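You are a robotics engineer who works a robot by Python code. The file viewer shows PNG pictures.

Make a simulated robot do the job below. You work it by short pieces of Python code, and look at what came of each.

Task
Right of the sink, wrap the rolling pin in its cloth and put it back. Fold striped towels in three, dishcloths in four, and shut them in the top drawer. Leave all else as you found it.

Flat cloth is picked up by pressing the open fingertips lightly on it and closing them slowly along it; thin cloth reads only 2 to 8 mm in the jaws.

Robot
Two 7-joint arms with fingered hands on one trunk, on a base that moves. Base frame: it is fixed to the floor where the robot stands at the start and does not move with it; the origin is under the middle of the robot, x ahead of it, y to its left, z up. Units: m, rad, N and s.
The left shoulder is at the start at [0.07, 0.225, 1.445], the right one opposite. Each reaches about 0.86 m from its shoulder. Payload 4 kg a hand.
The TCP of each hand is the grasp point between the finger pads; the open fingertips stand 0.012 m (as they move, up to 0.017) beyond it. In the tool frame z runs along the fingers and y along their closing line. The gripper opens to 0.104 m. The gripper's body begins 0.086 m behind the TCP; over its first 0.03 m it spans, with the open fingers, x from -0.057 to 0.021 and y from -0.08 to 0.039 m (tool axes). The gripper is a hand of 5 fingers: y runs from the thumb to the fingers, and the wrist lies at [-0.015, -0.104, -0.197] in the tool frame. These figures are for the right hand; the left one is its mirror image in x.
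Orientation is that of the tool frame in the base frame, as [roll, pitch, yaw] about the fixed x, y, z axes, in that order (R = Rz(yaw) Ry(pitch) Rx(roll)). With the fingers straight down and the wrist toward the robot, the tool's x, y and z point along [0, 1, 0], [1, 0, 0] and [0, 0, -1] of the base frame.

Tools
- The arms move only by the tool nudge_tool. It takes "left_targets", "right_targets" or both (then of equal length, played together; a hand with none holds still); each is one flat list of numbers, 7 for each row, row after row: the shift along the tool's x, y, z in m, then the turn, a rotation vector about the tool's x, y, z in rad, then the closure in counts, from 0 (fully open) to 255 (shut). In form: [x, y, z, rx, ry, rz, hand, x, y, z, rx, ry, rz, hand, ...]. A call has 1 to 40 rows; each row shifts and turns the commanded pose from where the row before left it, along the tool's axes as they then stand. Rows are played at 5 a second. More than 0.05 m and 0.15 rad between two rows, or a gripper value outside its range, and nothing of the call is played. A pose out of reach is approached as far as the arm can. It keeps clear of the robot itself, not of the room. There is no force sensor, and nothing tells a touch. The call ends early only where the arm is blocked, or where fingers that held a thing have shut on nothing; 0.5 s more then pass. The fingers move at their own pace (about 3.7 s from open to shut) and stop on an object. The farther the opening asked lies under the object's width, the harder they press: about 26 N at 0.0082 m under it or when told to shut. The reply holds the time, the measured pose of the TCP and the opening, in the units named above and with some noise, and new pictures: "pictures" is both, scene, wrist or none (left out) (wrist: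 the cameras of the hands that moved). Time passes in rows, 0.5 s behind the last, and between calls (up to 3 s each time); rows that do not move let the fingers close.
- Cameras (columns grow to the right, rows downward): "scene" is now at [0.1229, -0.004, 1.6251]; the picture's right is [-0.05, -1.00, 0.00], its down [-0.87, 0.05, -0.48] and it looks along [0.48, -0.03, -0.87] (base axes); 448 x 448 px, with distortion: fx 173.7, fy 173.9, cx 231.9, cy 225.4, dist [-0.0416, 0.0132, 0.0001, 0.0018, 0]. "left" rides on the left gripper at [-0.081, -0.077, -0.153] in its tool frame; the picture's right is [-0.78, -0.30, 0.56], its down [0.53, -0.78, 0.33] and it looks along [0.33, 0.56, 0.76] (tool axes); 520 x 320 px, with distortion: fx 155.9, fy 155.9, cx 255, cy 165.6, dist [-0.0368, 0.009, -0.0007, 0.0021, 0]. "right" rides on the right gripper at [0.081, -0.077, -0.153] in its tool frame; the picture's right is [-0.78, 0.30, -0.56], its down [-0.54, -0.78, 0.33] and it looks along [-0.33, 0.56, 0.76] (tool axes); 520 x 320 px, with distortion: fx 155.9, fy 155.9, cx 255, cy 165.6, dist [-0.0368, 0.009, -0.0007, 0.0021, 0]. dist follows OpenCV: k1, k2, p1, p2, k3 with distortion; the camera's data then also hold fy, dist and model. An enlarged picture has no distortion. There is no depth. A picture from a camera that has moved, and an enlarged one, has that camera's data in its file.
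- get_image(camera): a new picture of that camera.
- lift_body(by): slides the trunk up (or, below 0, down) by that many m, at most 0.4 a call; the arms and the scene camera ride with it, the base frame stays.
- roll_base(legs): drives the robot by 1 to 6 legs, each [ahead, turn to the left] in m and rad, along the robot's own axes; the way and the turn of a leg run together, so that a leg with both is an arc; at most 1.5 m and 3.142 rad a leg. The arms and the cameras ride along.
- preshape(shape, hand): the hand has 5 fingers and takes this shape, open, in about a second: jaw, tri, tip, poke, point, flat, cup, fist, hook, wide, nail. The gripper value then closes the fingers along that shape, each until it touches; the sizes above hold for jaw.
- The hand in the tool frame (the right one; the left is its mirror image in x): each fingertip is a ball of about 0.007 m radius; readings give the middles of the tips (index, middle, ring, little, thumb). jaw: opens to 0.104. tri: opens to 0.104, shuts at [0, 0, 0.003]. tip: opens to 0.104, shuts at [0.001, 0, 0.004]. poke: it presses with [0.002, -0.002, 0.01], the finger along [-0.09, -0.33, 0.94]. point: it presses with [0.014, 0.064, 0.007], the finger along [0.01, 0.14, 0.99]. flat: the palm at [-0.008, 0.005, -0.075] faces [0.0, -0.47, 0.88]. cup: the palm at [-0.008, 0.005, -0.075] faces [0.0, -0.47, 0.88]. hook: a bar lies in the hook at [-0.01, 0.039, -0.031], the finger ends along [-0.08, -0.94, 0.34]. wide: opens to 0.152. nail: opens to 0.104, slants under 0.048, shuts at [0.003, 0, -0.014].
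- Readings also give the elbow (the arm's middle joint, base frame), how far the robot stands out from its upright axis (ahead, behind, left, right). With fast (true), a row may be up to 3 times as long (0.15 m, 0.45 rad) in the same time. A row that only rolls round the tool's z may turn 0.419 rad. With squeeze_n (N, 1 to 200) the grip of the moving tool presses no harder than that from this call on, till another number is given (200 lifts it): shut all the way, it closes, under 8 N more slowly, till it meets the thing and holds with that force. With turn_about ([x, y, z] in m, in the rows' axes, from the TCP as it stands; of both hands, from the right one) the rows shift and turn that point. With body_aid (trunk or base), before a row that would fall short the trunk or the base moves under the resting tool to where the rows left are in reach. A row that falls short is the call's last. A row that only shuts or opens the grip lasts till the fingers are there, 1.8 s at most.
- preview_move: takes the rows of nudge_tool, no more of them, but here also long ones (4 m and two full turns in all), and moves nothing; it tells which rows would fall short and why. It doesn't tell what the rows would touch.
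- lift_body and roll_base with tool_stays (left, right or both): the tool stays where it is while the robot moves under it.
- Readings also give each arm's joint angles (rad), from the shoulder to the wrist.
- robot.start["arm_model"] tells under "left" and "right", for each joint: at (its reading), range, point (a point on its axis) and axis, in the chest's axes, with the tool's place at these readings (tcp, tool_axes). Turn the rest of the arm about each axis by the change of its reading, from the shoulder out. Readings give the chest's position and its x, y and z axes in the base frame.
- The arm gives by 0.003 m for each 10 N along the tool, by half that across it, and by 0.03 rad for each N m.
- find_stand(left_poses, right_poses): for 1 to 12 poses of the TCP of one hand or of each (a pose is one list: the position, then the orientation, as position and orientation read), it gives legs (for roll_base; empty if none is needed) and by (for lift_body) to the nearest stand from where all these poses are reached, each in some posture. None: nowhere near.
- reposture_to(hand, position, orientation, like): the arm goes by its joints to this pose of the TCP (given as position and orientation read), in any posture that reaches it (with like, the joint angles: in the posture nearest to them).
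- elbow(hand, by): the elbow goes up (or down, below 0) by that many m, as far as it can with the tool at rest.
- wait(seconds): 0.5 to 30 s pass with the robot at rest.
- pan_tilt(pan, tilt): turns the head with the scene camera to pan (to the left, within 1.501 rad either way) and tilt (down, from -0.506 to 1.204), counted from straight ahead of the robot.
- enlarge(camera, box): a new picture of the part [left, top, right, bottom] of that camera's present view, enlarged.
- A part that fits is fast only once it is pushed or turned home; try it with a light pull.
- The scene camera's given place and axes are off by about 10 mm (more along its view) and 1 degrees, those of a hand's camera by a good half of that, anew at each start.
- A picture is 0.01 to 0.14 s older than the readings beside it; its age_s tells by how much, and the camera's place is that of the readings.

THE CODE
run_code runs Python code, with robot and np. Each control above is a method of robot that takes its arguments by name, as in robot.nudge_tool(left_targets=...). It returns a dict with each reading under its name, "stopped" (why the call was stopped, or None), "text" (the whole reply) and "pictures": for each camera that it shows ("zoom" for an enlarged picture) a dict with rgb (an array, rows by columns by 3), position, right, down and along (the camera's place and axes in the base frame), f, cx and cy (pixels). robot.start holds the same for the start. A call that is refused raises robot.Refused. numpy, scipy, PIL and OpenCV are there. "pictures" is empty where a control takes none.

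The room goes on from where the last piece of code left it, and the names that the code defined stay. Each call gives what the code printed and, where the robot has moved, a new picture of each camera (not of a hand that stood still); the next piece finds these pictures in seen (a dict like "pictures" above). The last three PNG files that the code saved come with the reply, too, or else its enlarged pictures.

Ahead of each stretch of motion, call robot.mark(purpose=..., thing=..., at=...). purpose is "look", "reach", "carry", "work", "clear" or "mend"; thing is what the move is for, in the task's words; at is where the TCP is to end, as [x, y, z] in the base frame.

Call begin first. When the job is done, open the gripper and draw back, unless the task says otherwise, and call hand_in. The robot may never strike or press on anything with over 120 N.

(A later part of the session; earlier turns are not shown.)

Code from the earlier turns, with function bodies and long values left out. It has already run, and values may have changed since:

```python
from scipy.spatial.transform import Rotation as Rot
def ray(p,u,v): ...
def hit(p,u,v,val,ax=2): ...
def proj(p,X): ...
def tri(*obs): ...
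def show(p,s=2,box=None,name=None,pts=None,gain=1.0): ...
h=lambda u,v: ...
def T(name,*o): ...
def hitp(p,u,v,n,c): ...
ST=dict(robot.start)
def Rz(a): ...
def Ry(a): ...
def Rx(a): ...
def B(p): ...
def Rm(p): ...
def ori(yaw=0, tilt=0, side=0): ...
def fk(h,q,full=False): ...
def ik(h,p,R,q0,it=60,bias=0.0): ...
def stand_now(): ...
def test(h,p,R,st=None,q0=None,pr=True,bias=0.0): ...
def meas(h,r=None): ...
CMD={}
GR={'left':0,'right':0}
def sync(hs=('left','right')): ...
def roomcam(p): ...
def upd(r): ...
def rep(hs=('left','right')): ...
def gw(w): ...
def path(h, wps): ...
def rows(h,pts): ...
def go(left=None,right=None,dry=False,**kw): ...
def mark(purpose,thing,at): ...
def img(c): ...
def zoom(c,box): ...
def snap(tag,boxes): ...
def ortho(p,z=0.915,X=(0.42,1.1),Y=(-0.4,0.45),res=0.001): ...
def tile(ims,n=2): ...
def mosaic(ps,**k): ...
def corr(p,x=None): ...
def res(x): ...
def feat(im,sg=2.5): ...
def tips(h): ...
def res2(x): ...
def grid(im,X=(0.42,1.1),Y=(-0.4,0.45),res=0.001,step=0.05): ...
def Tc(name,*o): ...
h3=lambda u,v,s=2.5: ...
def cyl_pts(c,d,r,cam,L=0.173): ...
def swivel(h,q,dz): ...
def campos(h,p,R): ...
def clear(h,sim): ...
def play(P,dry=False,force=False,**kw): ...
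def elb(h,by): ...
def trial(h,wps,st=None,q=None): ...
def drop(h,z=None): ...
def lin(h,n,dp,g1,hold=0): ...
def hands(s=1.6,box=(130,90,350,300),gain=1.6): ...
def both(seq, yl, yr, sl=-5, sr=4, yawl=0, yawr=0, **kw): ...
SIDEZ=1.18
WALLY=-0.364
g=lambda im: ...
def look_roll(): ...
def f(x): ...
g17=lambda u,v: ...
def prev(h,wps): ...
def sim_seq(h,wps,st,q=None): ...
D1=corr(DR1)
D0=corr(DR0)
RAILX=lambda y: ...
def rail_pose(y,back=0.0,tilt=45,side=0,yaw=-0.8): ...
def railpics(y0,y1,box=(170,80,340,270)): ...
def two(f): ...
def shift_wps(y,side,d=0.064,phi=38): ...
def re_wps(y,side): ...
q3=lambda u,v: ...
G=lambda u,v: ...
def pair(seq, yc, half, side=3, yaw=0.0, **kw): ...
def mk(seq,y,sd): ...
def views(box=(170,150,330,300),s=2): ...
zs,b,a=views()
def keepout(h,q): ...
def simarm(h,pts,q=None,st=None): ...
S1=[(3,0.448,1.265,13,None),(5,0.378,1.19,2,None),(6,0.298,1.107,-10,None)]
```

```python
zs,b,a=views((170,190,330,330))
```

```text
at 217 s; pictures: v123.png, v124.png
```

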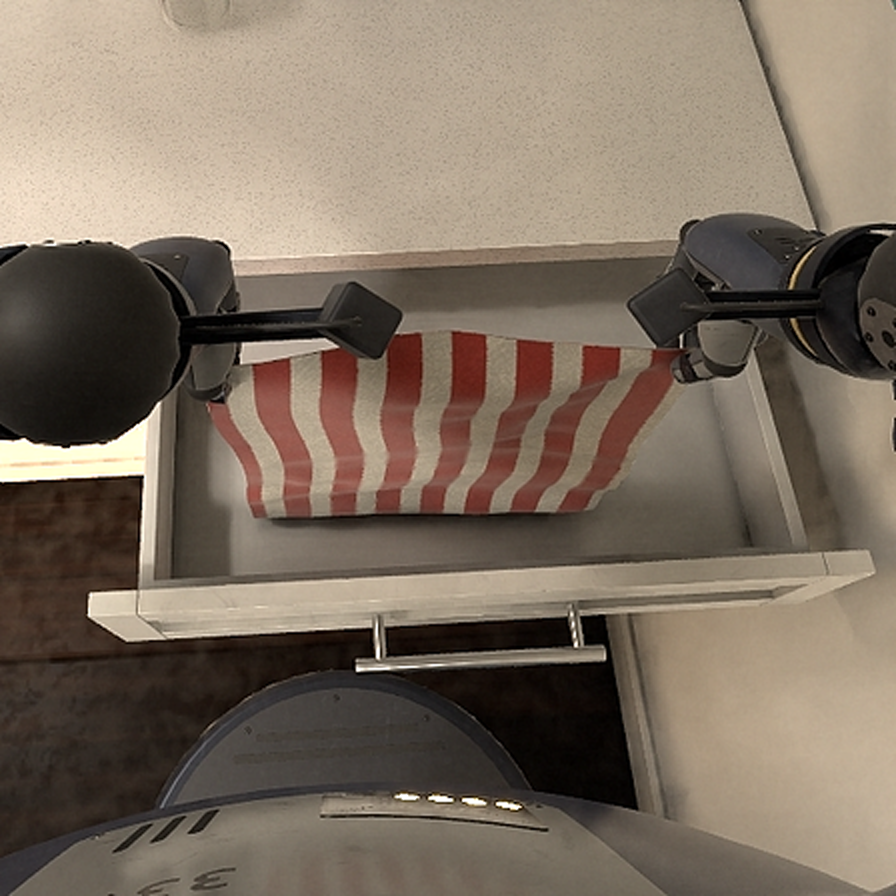

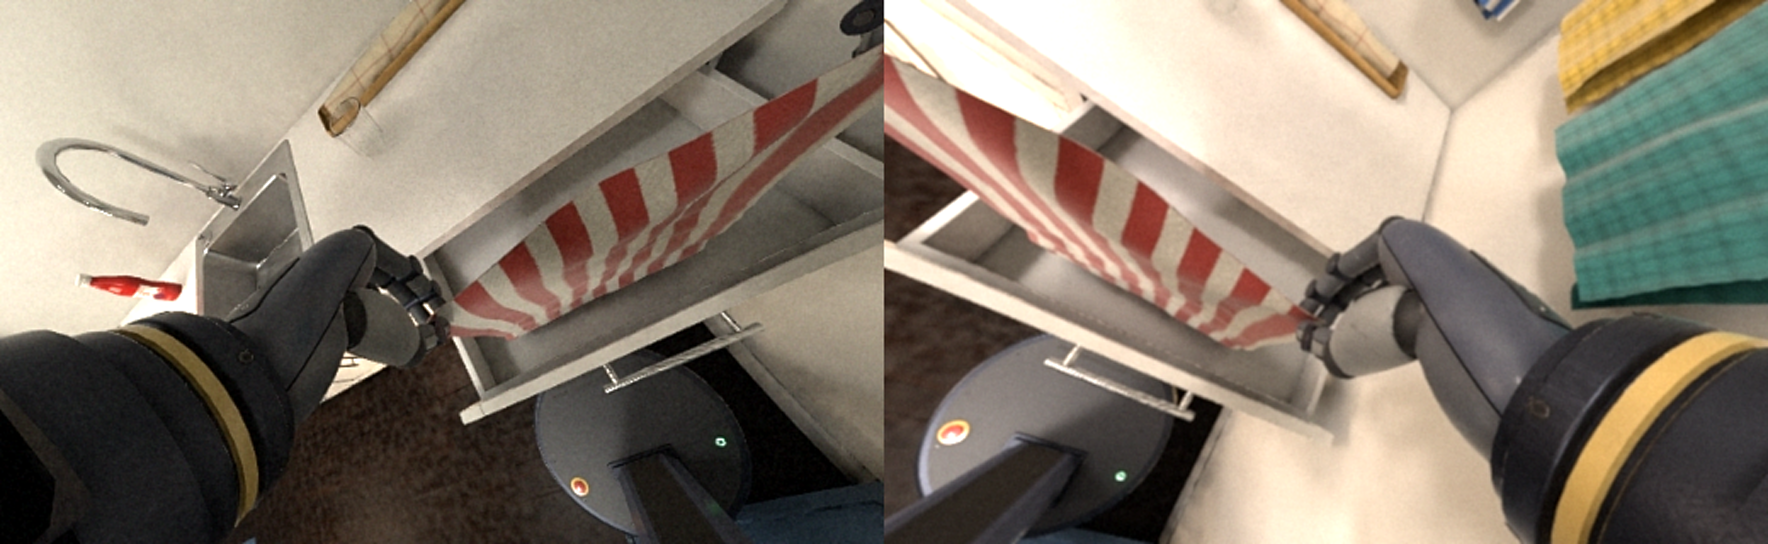

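```python
for uv in[(250,364),(300,355),(450,330),(600,345),(660,348),(252,517),(590,510),(420,518)]: print(uv,hit(corr(zs),*h(*uv),0.78))
b2=zoom('left',[290,70,470,215]);a2=zoom('right',[70,70,260,215]);z2=zoom('scene',[200,230,300,285])
show(b2,2,gain=2);show(a2,2,gain=1.7);show(z2,2,gain=1.6)
```

```text
(250, 364) [0.4452 0.1512 0.78  ]
(300, 355) [0.4516 0.1032 0.78  ]
(450, 330) [ 0.4691 -0.0436  0.78  ]
(600, 345) [ 0.4446 -0.1864  0.78  ]
(660, 348) [ 0.438  -0.2435  0.78  ]
(252, 517) [0.2999 0.151  0.78  ]
(590, 510) [ 0.2881 -0.1477  0.78  ]
(420, 518) [0.2901 0.0032 0.78  ]
at 217 s; pictures: v125.png, v126.png, v127.png
```

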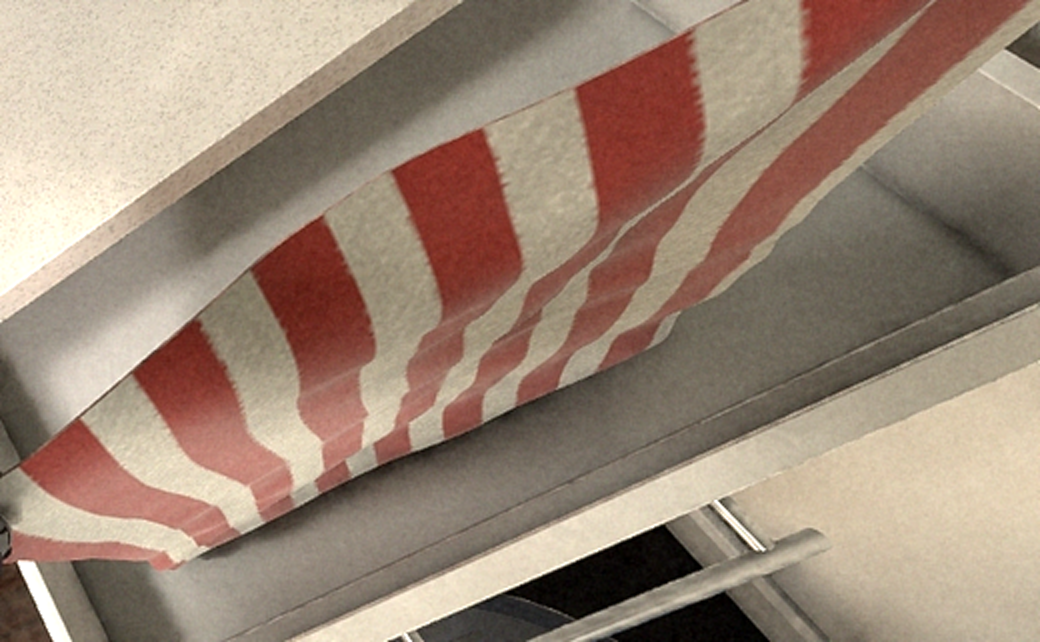

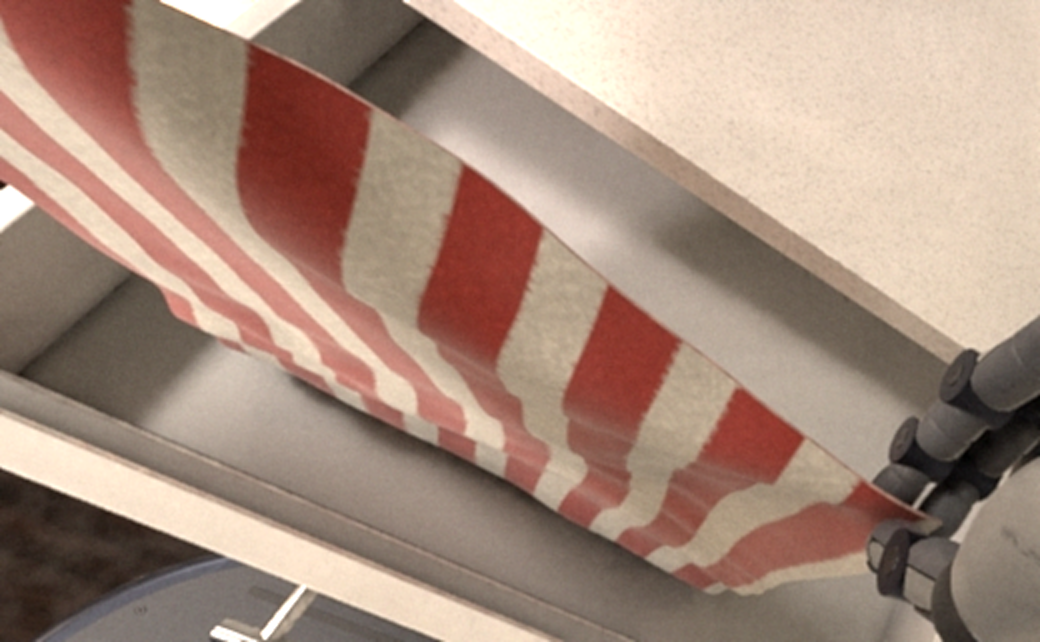

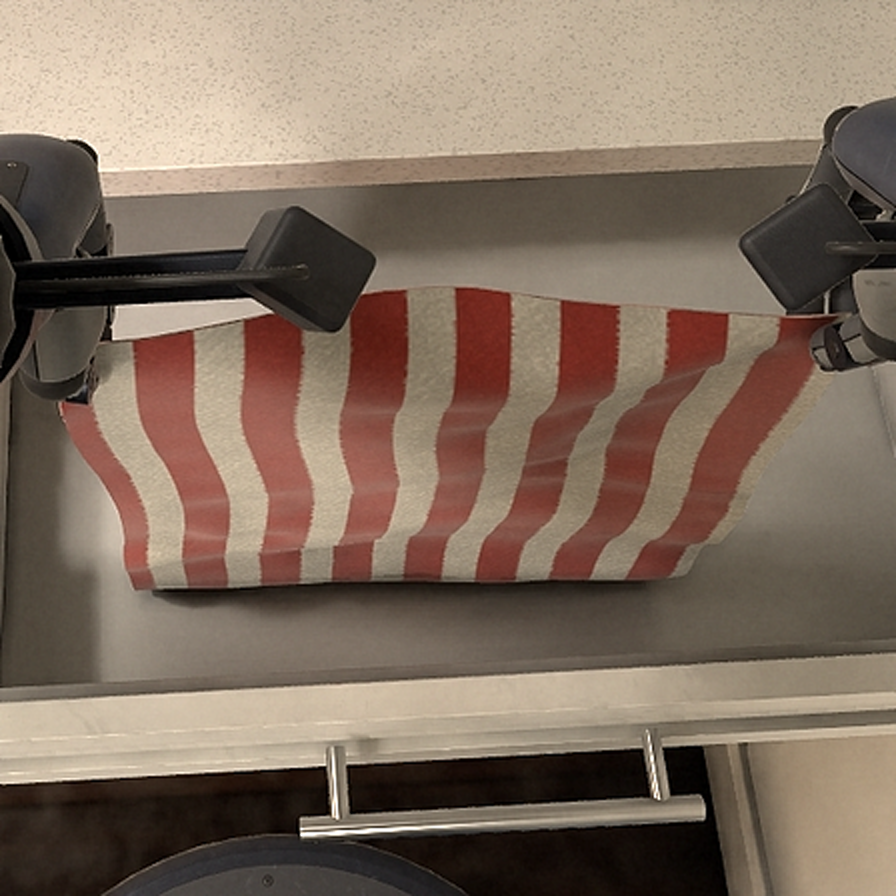

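```python
for z in(0.755,0.765,0.775,0.785):
    print(z,'left joint',[hit(corr(a2),*h(*uv),z)[1].round(4) for uv in[(20,372),(132,272),(380,60)]],[hit(D1,*h(*uv),z)[1].round(4) for uv in[(166,540),(176,300)]],
     'right joint',[hit(corr(b2),*h(*uv),z)[1].round(4) for uv in[(862,165),(1008,272)]],hit(D1,*h(709,396),z)[1].round(4),hit(D0,*h(646,335),z)[1].round(4))
```

```text
0.755 left joint [np.float64(0.23), np.float64(0.2303), np.float64(0.2269)] [np.float64(0.2237), np.float64(0.2222)] right joint [np.float64(-0.298), np.float64(-0.297)] -0.2943 -0.2931
0.765 left joint [np.float64(0.2244), np.float64(0.2246), np.float64(0.2213)] [np.float64(0.222), np.float64(0.2205)] right joint [np.float64(-0.2911), np.float64(-0.2901)] -0.2901 -0.2883
0.775 left joint [np.float64(0.2187), np.float64(0.219), np.float64(0.2157)] [np.float64(0.2203), np.float64(0.2188)] right joint [np.float64(-0.2841), np.float64(-0.2832)] -0.2858 -0.2834
0.785 left joint [np.float64(0.2131), np.float64(0.2133), np.float64(0.2101)] [np.float64(0.2185), np.float64(0.2171)] right joint [np.float64(-0.2772), np.float64(-0.2763)] -0.2816 -0.2785
at 217 s; pictures: none, as the robot has not moved
```

```python
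ZF=0.771
mark('work','red striped towel',[0.445,-0.132,0.939])
S2=[(2,0.294,1.096,-11,None),(3,0.325,1.082,-7,None),(5,0.39,1.012,2,None),(6,0.446,0.940,8,None)]
pair(S2,0.005,0.137)
```

```text
left p [0.446  0.1425 0.9403] dp(mm) [-1.6  0.5  0.3] dR [ 0.005  0.007 -0.003] w 0.0093 elb [0.239 0.448 1.233] q [ 0.8   0.48 -1.66  1.67 -0.02 -1.14  1.67]
right p [ 0.4444 -0.1318  0.9398] dp(mm) [ 0.   0.2 -0.2] dR [-0.002  0.    -0.002] w 0.0062 elb [ 0.008 -0.212  1.123] q [-0.11  0.24 -0.16  1.78  0.07 -0.85  0.27]
at 221 s; pictures: scene, right, left
```

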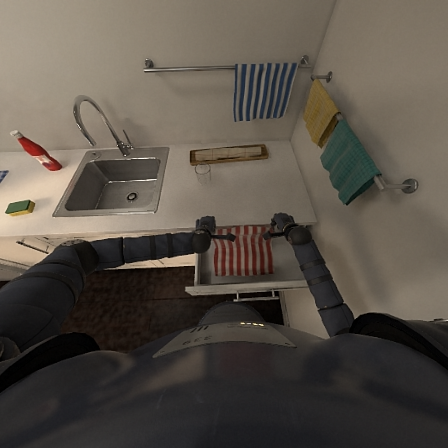

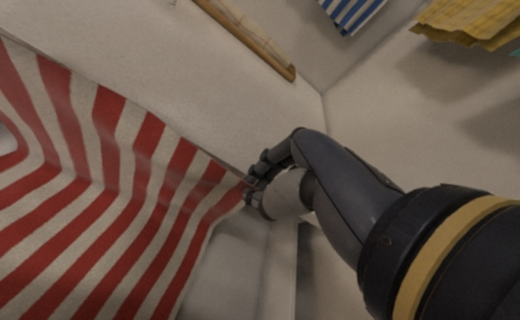

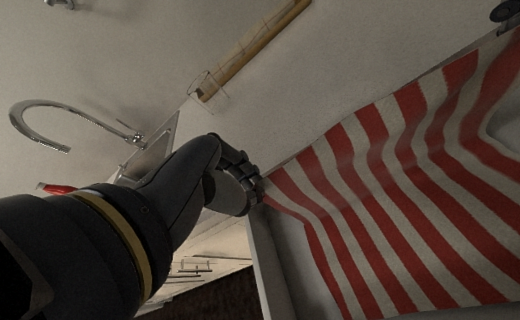

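```python
zs,b,a=views((190,195,310,300))
def ortho_view(p,z,X=(0.2,0.52),Y=(-0.32,0.25),res=0.0006,s=1):
    return grid(ortho(corr(p),z=z,X=X,Y=Y,res=res),X=X,Y=Y,res=res)
show(ortho_view(zs,0.78),1.3)
```

```text
at 221 s; pictures: v128.png, v129.png, v130.png
```

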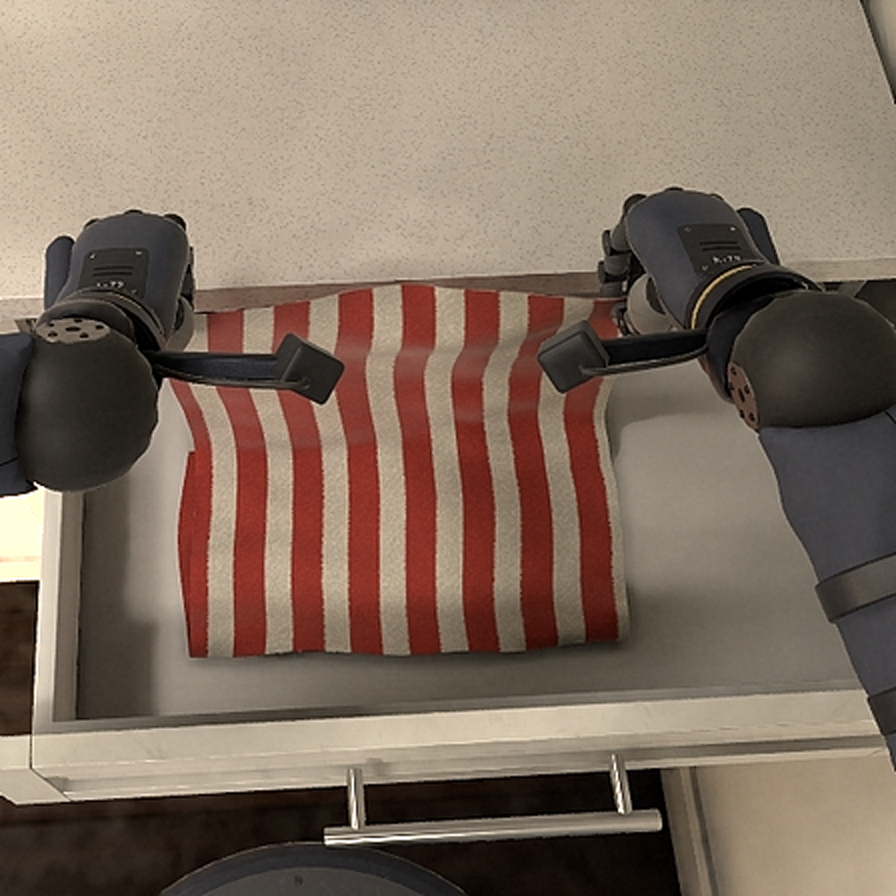

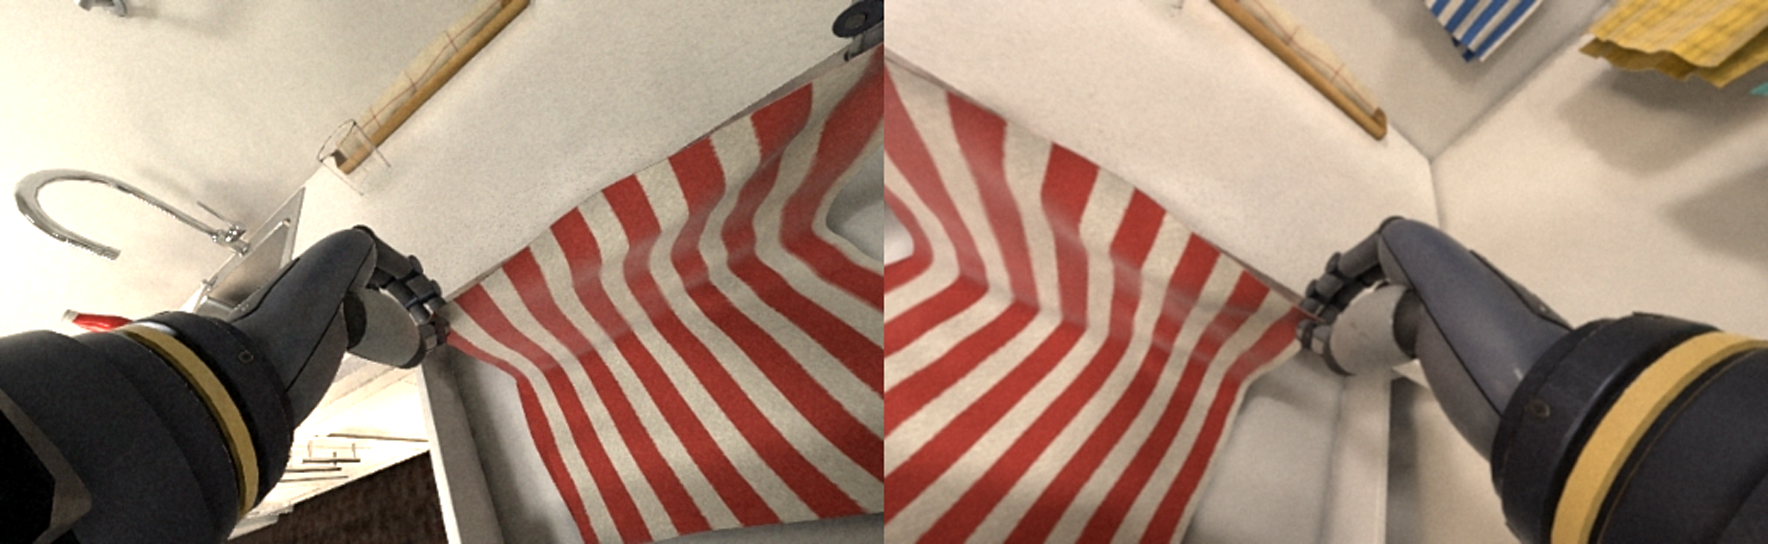

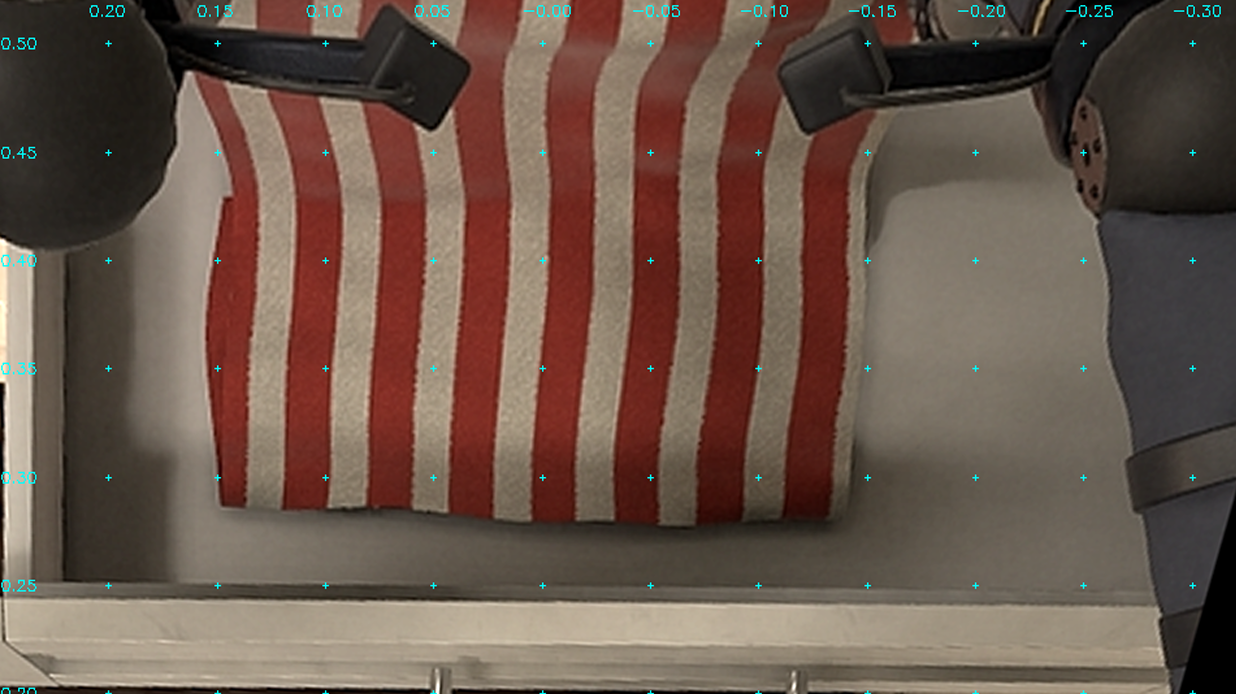

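```python
rep()
print(CMD, GR)
import inspect
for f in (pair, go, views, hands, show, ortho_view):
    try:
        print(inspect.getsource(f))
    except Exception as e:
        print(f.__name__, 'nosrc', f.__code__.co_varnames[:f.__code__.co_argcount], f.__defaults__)
```

```text
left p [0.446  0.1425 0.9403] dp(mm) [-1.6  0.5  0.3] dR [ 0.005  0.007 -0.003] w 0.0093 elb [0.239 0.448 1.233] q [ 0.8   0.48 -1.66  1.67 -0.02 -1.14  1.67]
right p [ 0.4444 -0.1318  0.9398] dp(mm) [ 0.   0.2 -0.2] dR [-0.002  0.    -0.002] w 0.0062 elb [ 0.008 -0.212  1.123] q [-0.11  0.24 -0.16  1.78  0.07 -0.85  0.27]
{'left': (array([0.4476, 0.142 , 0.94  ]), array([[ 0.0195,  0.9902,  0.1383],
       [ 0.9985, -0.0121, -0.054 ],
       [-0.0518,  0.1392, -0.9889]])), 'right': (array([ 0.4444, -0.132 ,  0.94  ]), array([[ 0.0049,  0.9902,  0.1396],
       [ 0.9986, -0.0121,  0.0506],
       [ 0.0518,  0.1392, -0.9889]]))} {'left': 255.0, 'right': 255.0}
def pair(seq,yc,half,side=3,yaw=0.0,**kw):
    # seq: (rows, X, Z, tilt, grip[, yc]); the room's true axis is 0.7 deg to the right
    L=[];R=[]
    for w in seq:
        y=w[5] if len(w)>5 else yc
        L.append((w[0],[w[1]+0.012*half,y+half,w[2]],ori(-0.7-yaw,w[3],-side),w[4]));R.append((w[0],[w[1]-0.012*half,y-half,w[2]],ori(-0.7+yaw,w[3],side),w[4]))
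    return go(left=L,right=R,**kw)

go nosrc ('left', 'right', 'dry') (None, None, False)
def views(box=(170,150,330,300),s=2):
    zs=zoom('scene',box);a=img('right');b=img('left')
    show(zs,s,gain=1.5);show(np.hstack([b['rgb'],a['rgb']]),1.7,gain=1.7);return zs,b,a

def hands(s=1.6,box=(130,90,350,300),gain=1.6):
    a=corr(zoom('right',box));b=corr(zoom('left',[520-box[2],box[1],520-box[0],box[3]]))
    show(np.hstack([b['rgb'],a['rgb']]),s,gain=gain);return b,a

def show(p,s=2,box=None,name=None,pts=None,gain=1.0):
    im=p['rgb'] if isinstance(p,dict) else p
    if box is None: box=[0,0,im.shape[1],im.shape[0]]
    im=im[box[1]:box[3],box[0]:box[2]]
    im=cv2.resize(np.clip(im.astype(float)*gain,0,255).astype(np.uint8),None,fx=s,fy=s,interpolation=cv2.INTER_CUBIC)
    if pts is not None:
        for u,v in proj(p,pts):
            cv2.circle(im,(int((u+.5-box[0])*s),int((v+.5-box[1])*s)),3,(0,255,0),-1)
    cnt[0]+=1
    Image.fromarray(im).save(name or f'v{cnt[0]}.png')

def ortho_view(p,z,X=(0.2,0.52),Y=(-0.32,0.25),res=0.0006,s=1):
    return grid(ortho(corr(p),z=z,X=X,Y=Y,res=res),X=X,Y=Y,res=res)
at 221 s; pictures: none, as the robot has not moved
```

```python
zs,b,a=views((140,170,330,360),2)
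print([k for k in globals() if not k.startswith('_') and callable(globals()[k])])
```

```text
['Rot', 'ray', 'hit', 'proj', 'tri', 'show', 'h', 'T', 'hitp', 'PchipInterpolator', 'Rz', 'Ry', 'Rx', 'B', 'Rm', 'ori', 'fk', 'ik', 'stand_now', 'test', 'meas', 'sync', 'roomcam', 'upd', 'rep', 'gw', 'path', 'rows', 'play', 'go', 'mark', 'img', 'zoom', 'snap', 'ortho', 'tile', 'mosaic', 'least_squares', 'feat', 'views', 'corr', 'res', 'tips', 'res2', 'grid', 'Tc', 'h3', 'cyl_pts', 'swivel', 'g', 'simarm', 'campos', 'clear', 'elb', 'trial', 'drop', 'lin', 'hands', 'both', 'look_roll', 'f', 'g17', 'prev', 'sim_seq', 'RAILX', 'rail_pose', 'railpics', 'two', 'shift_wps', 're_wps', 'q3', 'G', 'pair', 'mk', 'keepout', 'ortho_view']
at 221 s; pictures: v131.png, v132.png
```

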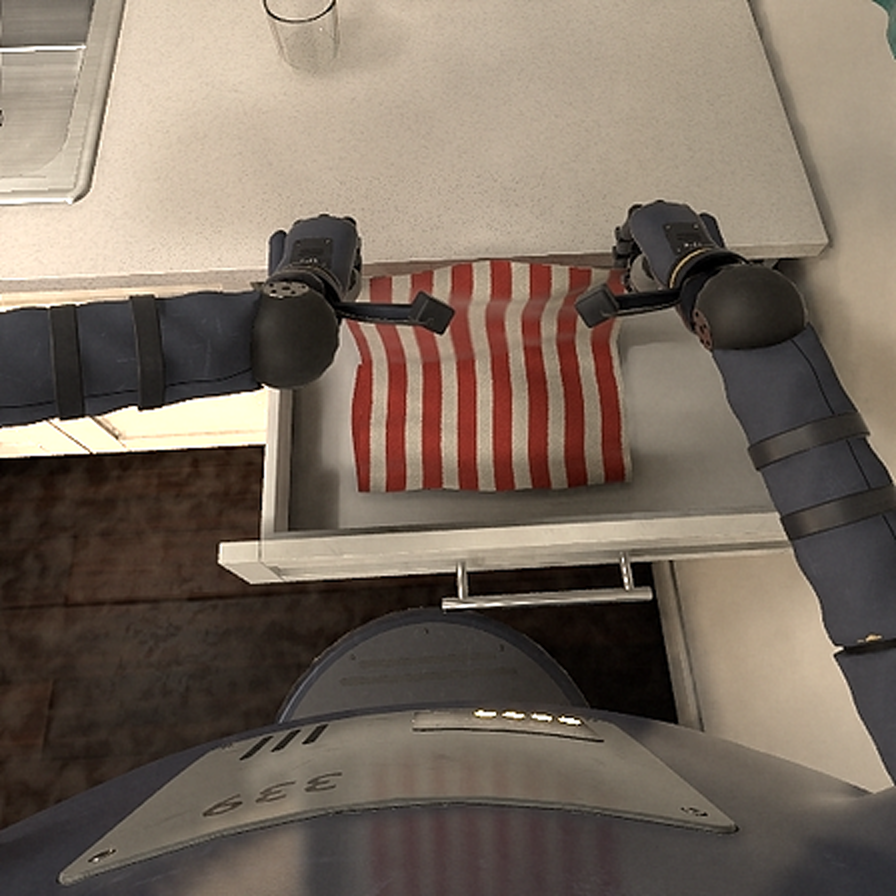

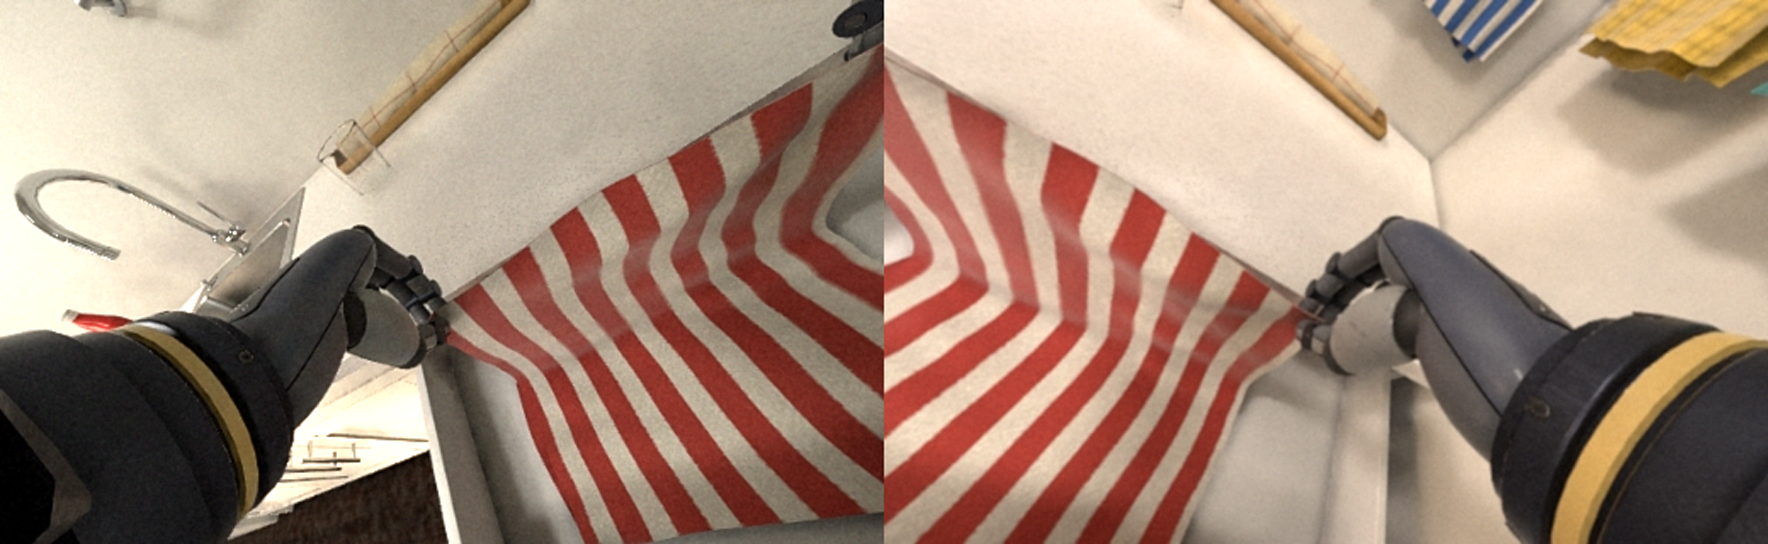

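```python
seq=[(3,0.425,0.922,3,None),(5,0.365,0.862,-8,None),(6,0.293,0.805,-18,None)]
pair(seq,0.005,0.137,dry=True)
print(tips('left'));print(tips('right'))
im=ortho_view(zs,0.782)
show(im,1,gain=1.4)
```

```text
left wall 0.480 rail 0.416 ikerr 0.000 end elbow [0.2006 0.4249 1.1891] q [ 0.62  0.41 -1.73  1.47  0.25 -0.99  1.62] min|q6| 0.99
right wall 0.090 rail 0.100 ikerr 0.000 end elbow [-0.0347 -0.2128  1.1283] q [-0.24  0.24 -0.2   1.58  0.15 -0.96  0.26] min|q6| 0.86
cam gap 0.12825655266187053
left rows 14 step 0.020 turn 0.041
right rows 14 step 0.020 turn 0.041
every row is in reach
[[0.4562 0.1361 0.9391]
 [0.4563 0.1531 0.938 ]
 [0.4544 0.1696 0.9403]
 [0.4547 0.186  0.9519]
 [0.4406 0.1418 0.9401]]
[[ 0.4535 -0.126   0.9379]
 [ 0.4548 -0.1434  0.9362]
 [ 0.4498 -0.1595  0.9395]
 [ 0.4491 -0.1749  0.9509]
 [ 0.4381 -0.1313  0.938 ]]
at 221 s; pictures: scene, v133.png
```

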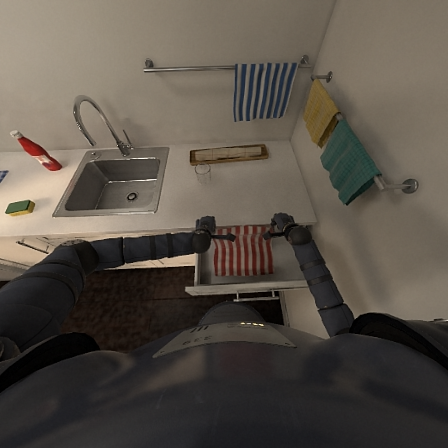

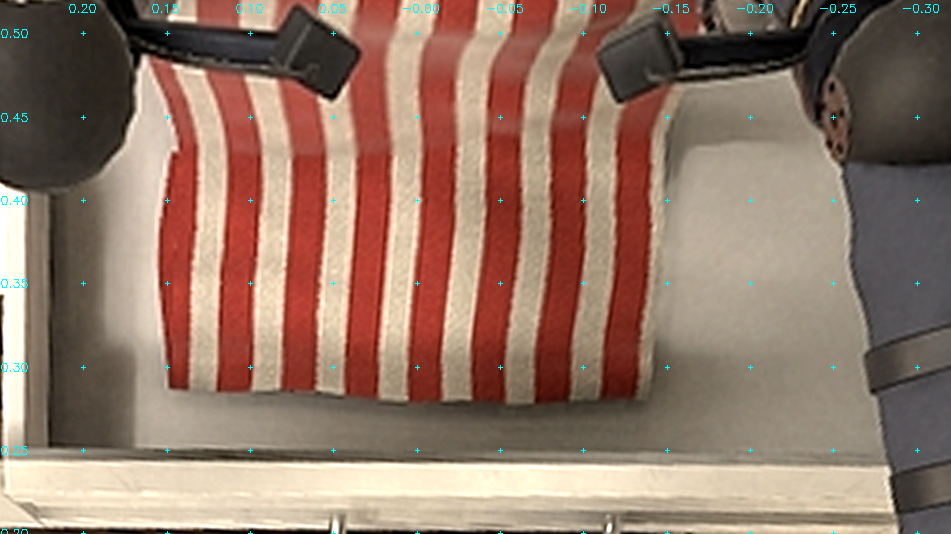

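```python
mark('work','red striped towel: lay the last third',[0.30,0.005,0.81])
seq=[(3,0.425,0.922,3,None),(5,0.368,0.864,-8,None),(6,0.305,0.815,-17,None)]
pair(seq,0.005,0.137)
rep()
zs,b,a=views((170,190,310,330),1.2)
show(ortho_view(zs,0.787),1,gain=1.4)
```

```text
left p [0.3045 0.1426 0.8153] dp(mm) [-2.1  0.6  0.3] dR [ 0.007 -0.    -0.002] w 0.0093 elb [0.204 0.428 1.192] q [ 0.63  0.42 -1.72  1.5   0.25 -1.02  1.6 ]
right p [ 0.303  -0.1313  0.8153] dp(mm) [-0.4  0.7  0.3] dR [ 0.003 -0.002 -0.004] w 0.0056 elb [-0.031 -0.213  1.127] q [-0.23  0.24 -0.2   1.6   0.15 -0.97  0.26]
left p [0.3045 0.1426 0.8153] dp(mm) [-2.1  0.6  0.3] dR [ 0.007 -0.    -0.002] w 0.0093 elb [0.204 0.428 1.192] q [ 0.63  0.42 -1.72  1.5   0.25 -1.02  1.6 ]
right p [ 0.303  -0.1313  0.8153] dp(mm) [-0.4  0.7  0.3] dR [ 0.003 -0.002 -0.004] w 0.0056 elb [-0.031 -0.213  1.127] q [-0.23  0.24 -0.2   1.6   0.15 -0.97  0.26]
at 225 s; pictures: scene, right, left, v134.png, v135.png, v136.png
```

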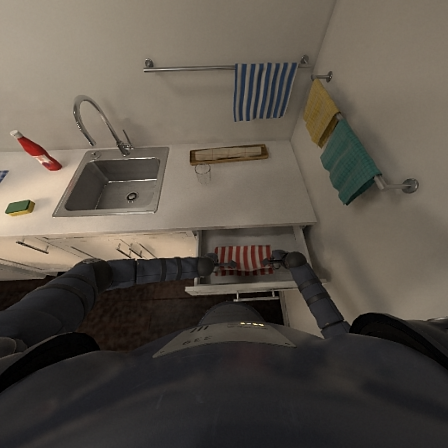

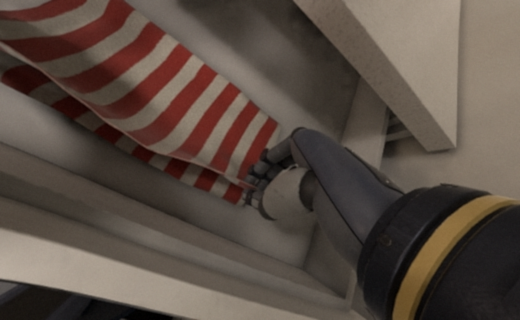

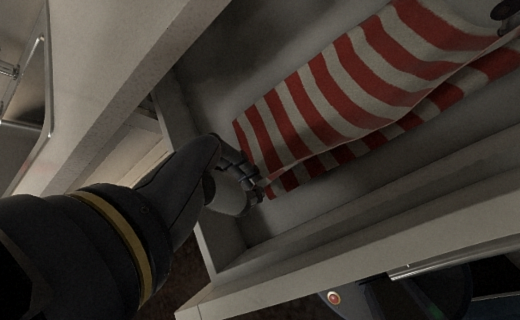

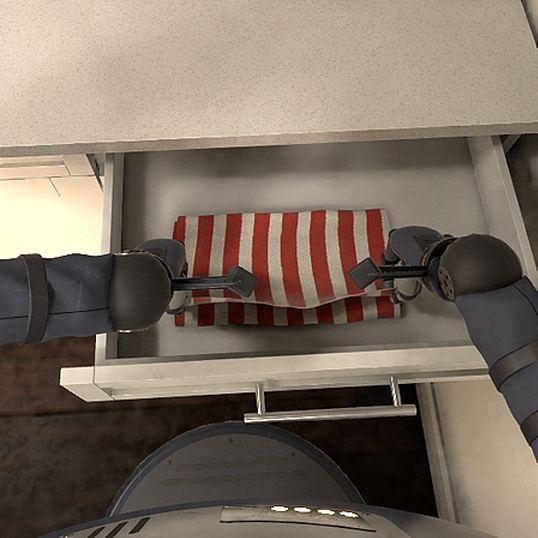

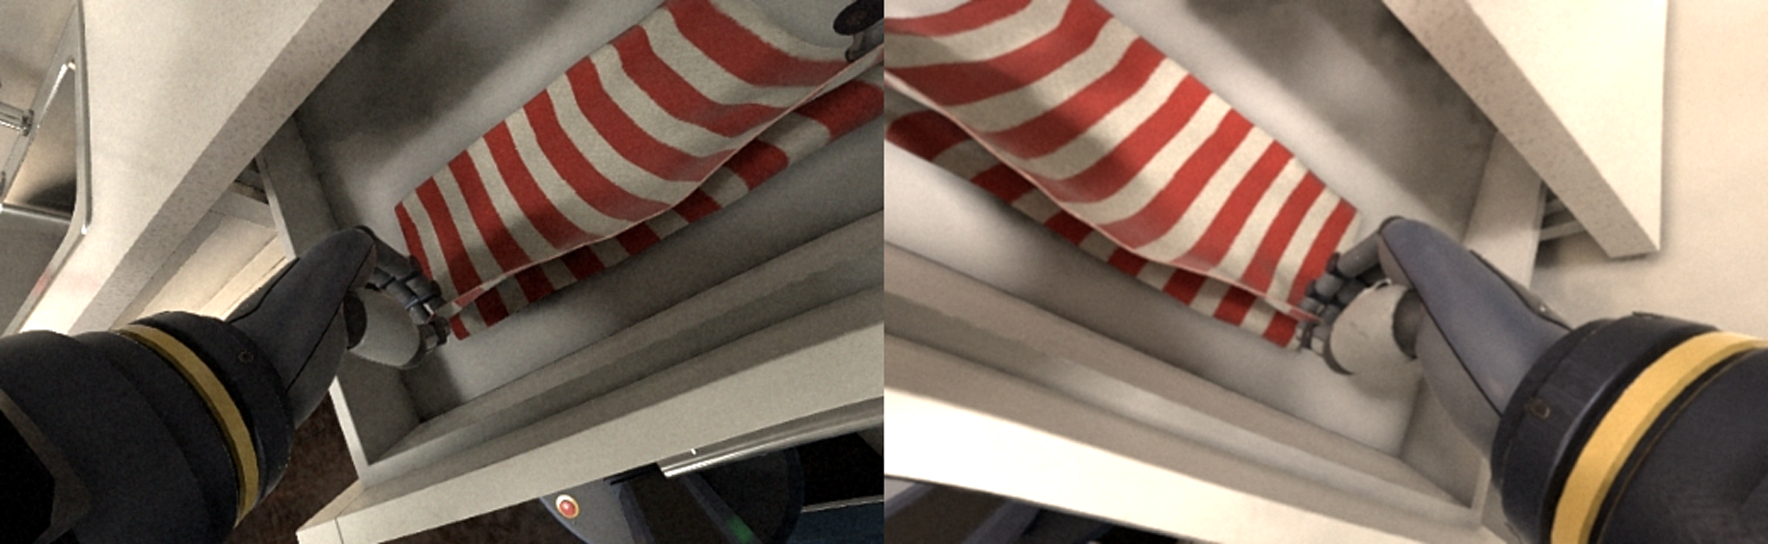

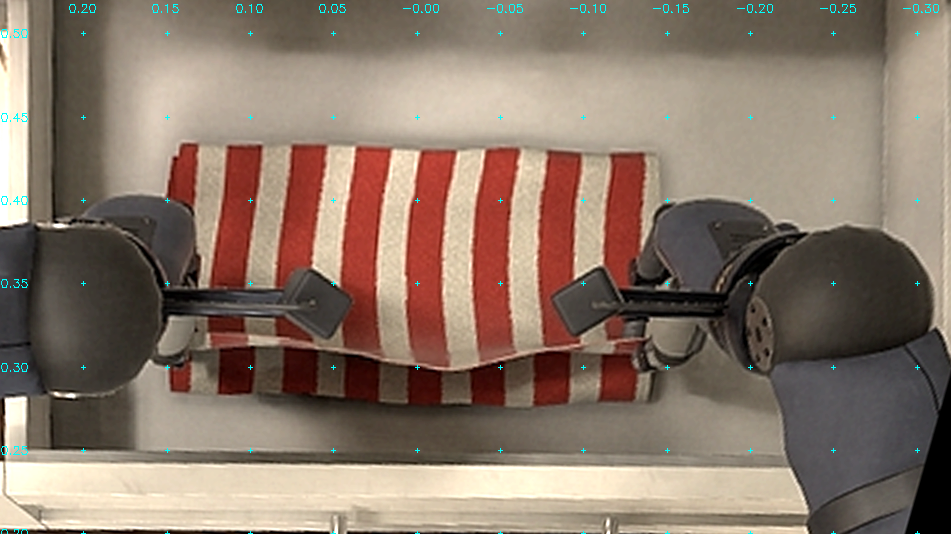

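```python
mark('work','red striped towel: set the hem on the near fold',[0.293,0.005,0.803])
pair([(3,0.293,0.803,-18,None)],0.005,0.139)
mark('clear','red striped towel',[0.33,0.005,0.92])
pair([(3,0.293,0.803,-18,gw(0.020)),(2,0.293,0.805,-18,None),(3,0.296,0.835,-17,None),(4,0.33,0.92,-8,gw(0.03))],0.005,0.139)
zs,b,a=views((170,190,310,330),1.2)
show(ortho_view(zs,0.787),1,gain=1.4)
```

```text
left p [0.2928 0.1449 0.804 ] dp(mm) [-1.9  0.9  1. ] dR [-0.001  0.005 -0.003] w 0.0093 elb [0.198 0.428 1.188] q [ 0.61  0.42 -1.72  1.48  0.25 -0.99  1.6 ]
right p [ 0.2916 -0.1333  0.8032] dp(mm) [0.3 0.7 0.2] dR [ 0.003 -0.    -0.004] w 0.0056 elb [-0.035 -0.213  1.128] q [-0.25  0.24 -0.2   1.57  0.16 -0.95  0.26]
left p [0.3298 0.1455 0.921 ] dp(mm) [-1.8  1.5  1. ] dR [0.004 0.007 0.001] w 0.0288 elb [0.219 0.465 1.225] q [ 0.74  0.54 -1.69  1.86  0.18 -1.26  1.65]
right p [ 0.3283 -0.1335  0.9207] dp(mm) [0.  0.5 0.7] dR [-0.004  0.002 -0.005] w 0.0295 elb [-0.05  -0.227  1.135] q [-0.3   0.28 -0.15  1.96  0.13 -1.12  0.3 ]
at 230 s; pictures: scene, right, left, v137.png, v138.png, v139.png
```

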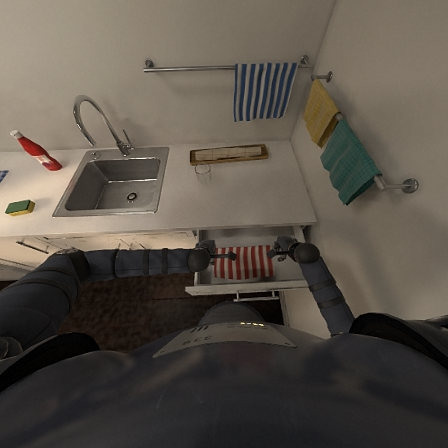

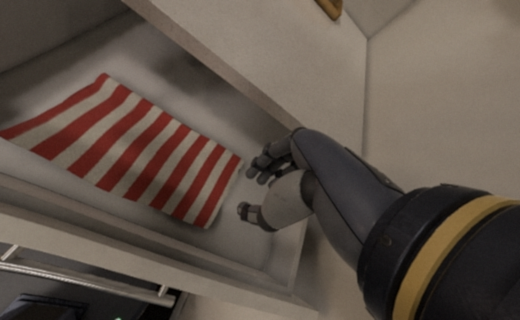

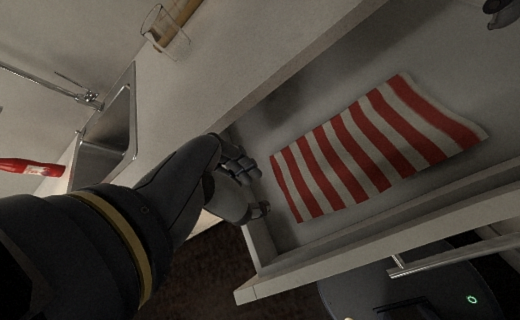

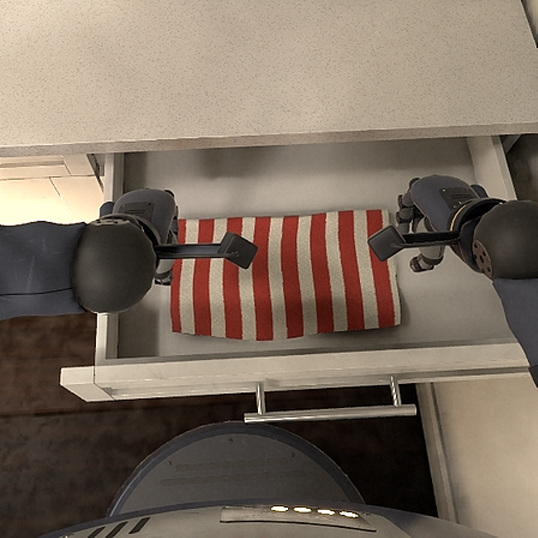

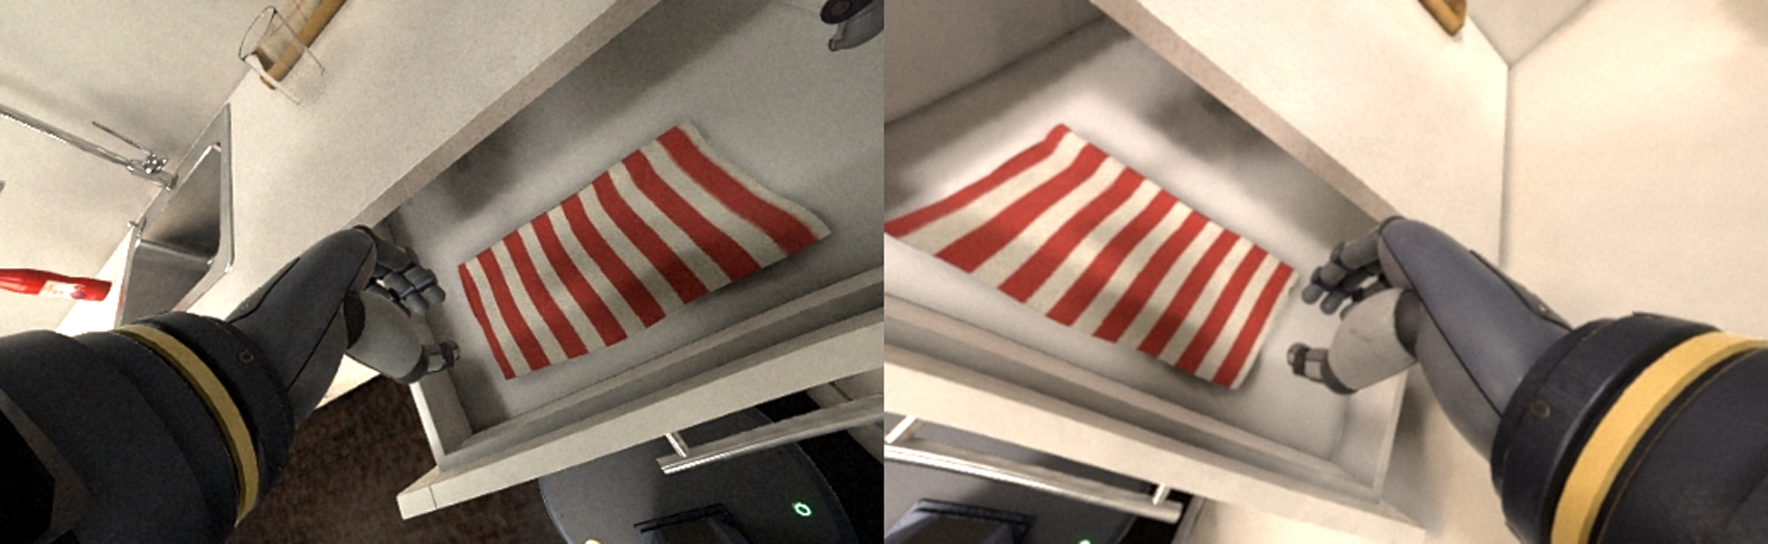

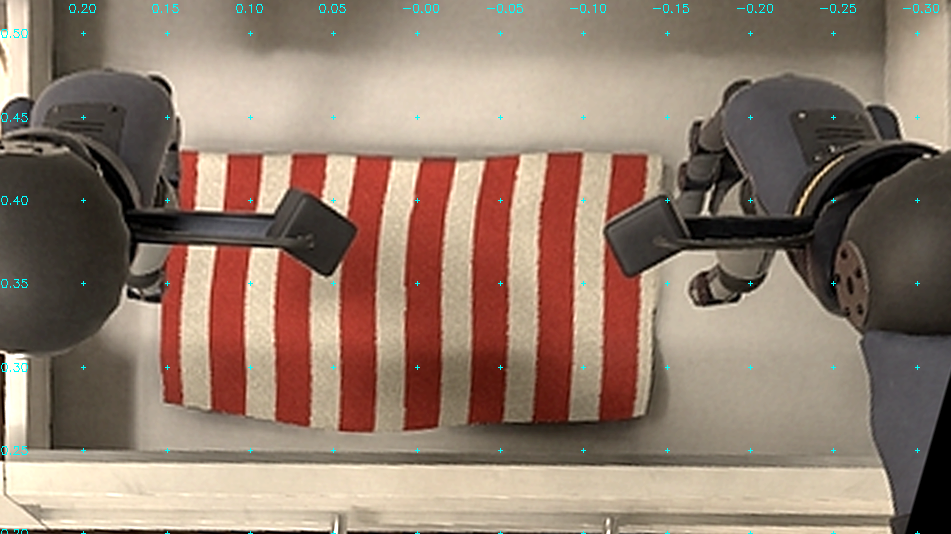

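```python
zb=zoom('scene',(222,50,312,140));show(zb,2,gain=1.4)
zc=zoom('scene',(290,60,430,220));show(zc,2,gain=1.4)
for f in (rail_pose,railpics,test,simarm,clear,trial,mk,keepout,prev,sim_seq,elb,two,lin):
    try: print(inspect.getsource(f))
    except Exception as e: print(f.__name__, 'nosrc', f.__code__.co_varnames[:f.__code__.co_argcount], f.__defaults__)
print(SIDEZ,WALLY)
```

```text
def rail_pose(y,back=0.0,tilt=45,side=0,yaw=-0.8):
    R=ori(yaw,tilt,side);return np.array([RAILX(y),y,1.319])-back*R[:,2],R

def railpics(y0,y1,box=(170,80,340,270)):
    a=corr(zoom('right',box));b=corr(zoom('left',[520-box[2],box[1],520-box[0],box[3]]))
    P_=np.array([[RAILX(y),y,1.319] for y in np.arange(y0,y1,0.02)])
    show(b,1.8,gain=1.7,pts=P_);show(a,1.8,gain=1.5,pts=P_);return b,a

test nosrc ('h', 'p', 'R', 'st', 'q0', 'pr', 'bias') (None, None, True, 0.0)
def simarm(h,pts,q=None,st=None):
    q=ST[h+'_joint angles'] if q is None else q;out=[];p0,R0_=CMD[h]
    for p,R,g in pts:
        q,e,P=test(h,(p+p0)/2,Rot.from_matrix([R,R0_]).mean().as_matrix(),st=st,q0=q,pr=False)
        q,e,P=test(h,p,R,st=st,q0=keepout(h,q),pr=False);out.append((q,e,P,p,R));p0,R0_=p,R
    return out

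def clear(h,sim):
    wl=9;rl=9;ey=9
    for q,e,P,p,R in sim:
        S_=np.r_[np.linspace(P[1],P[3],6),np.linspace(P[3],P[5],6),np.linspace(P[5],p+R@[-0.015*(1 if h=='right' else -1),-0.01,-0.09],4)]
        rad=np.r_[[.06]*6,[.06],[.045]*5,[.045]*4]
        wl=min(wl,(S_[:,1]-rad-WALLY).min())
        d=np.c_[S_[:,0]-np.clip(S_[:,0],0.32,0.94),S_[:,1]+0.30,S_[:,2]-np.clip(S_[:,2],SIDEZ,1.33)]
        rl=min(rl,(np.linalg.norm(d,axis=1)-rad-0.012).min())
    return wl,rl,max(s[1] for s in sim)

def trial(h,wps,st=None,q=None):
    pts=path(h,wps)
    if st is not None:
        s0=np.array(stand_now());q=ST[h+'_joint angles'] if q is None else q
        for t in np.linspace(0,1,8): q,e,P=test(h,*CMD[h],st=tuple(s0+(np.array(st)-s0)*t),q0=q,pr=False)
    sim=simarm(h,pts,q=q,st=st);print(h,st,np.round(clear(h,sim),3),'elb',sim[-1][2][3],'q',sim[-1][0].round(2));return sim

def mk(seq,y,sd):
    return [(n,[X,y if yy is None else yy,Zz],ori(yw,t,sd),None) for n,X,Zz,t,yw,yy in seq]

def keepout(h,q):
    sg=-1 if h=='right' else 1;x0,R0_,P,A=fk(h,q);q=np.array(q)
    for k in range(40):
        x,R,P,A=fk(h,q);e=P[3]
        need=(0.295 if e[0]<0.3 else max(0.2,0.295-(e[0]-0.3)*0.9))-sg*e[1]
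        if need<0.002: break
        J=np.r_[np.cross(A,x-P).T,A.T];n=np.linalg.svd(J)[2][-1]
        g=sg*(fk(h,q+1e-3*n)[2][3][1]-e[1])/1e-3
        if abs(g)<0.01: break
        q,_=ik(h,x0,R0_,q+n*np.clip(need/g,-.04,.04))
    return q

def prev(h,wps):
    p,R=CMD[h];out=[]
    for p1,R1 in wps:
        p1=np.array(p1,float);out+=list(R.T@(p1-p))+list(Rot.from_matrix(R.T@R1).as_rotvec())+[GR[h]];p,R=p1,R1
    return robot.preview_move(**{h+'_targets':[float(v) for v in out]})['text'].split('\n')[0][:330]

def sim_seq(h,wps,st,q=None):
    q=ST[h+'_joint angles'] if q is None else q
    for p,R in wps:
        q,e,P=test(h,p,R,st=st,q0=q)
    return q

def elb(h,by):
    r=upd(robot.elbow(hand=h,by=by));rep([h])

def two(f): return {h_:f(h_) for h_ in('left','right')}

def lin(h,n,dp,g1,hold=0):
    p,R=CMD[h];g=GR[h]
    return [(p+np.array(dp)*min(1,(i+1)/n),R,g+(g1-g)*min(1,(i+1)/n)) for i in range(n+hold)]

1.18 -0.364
at 230 s; pictures: v140.png, v141.png
```

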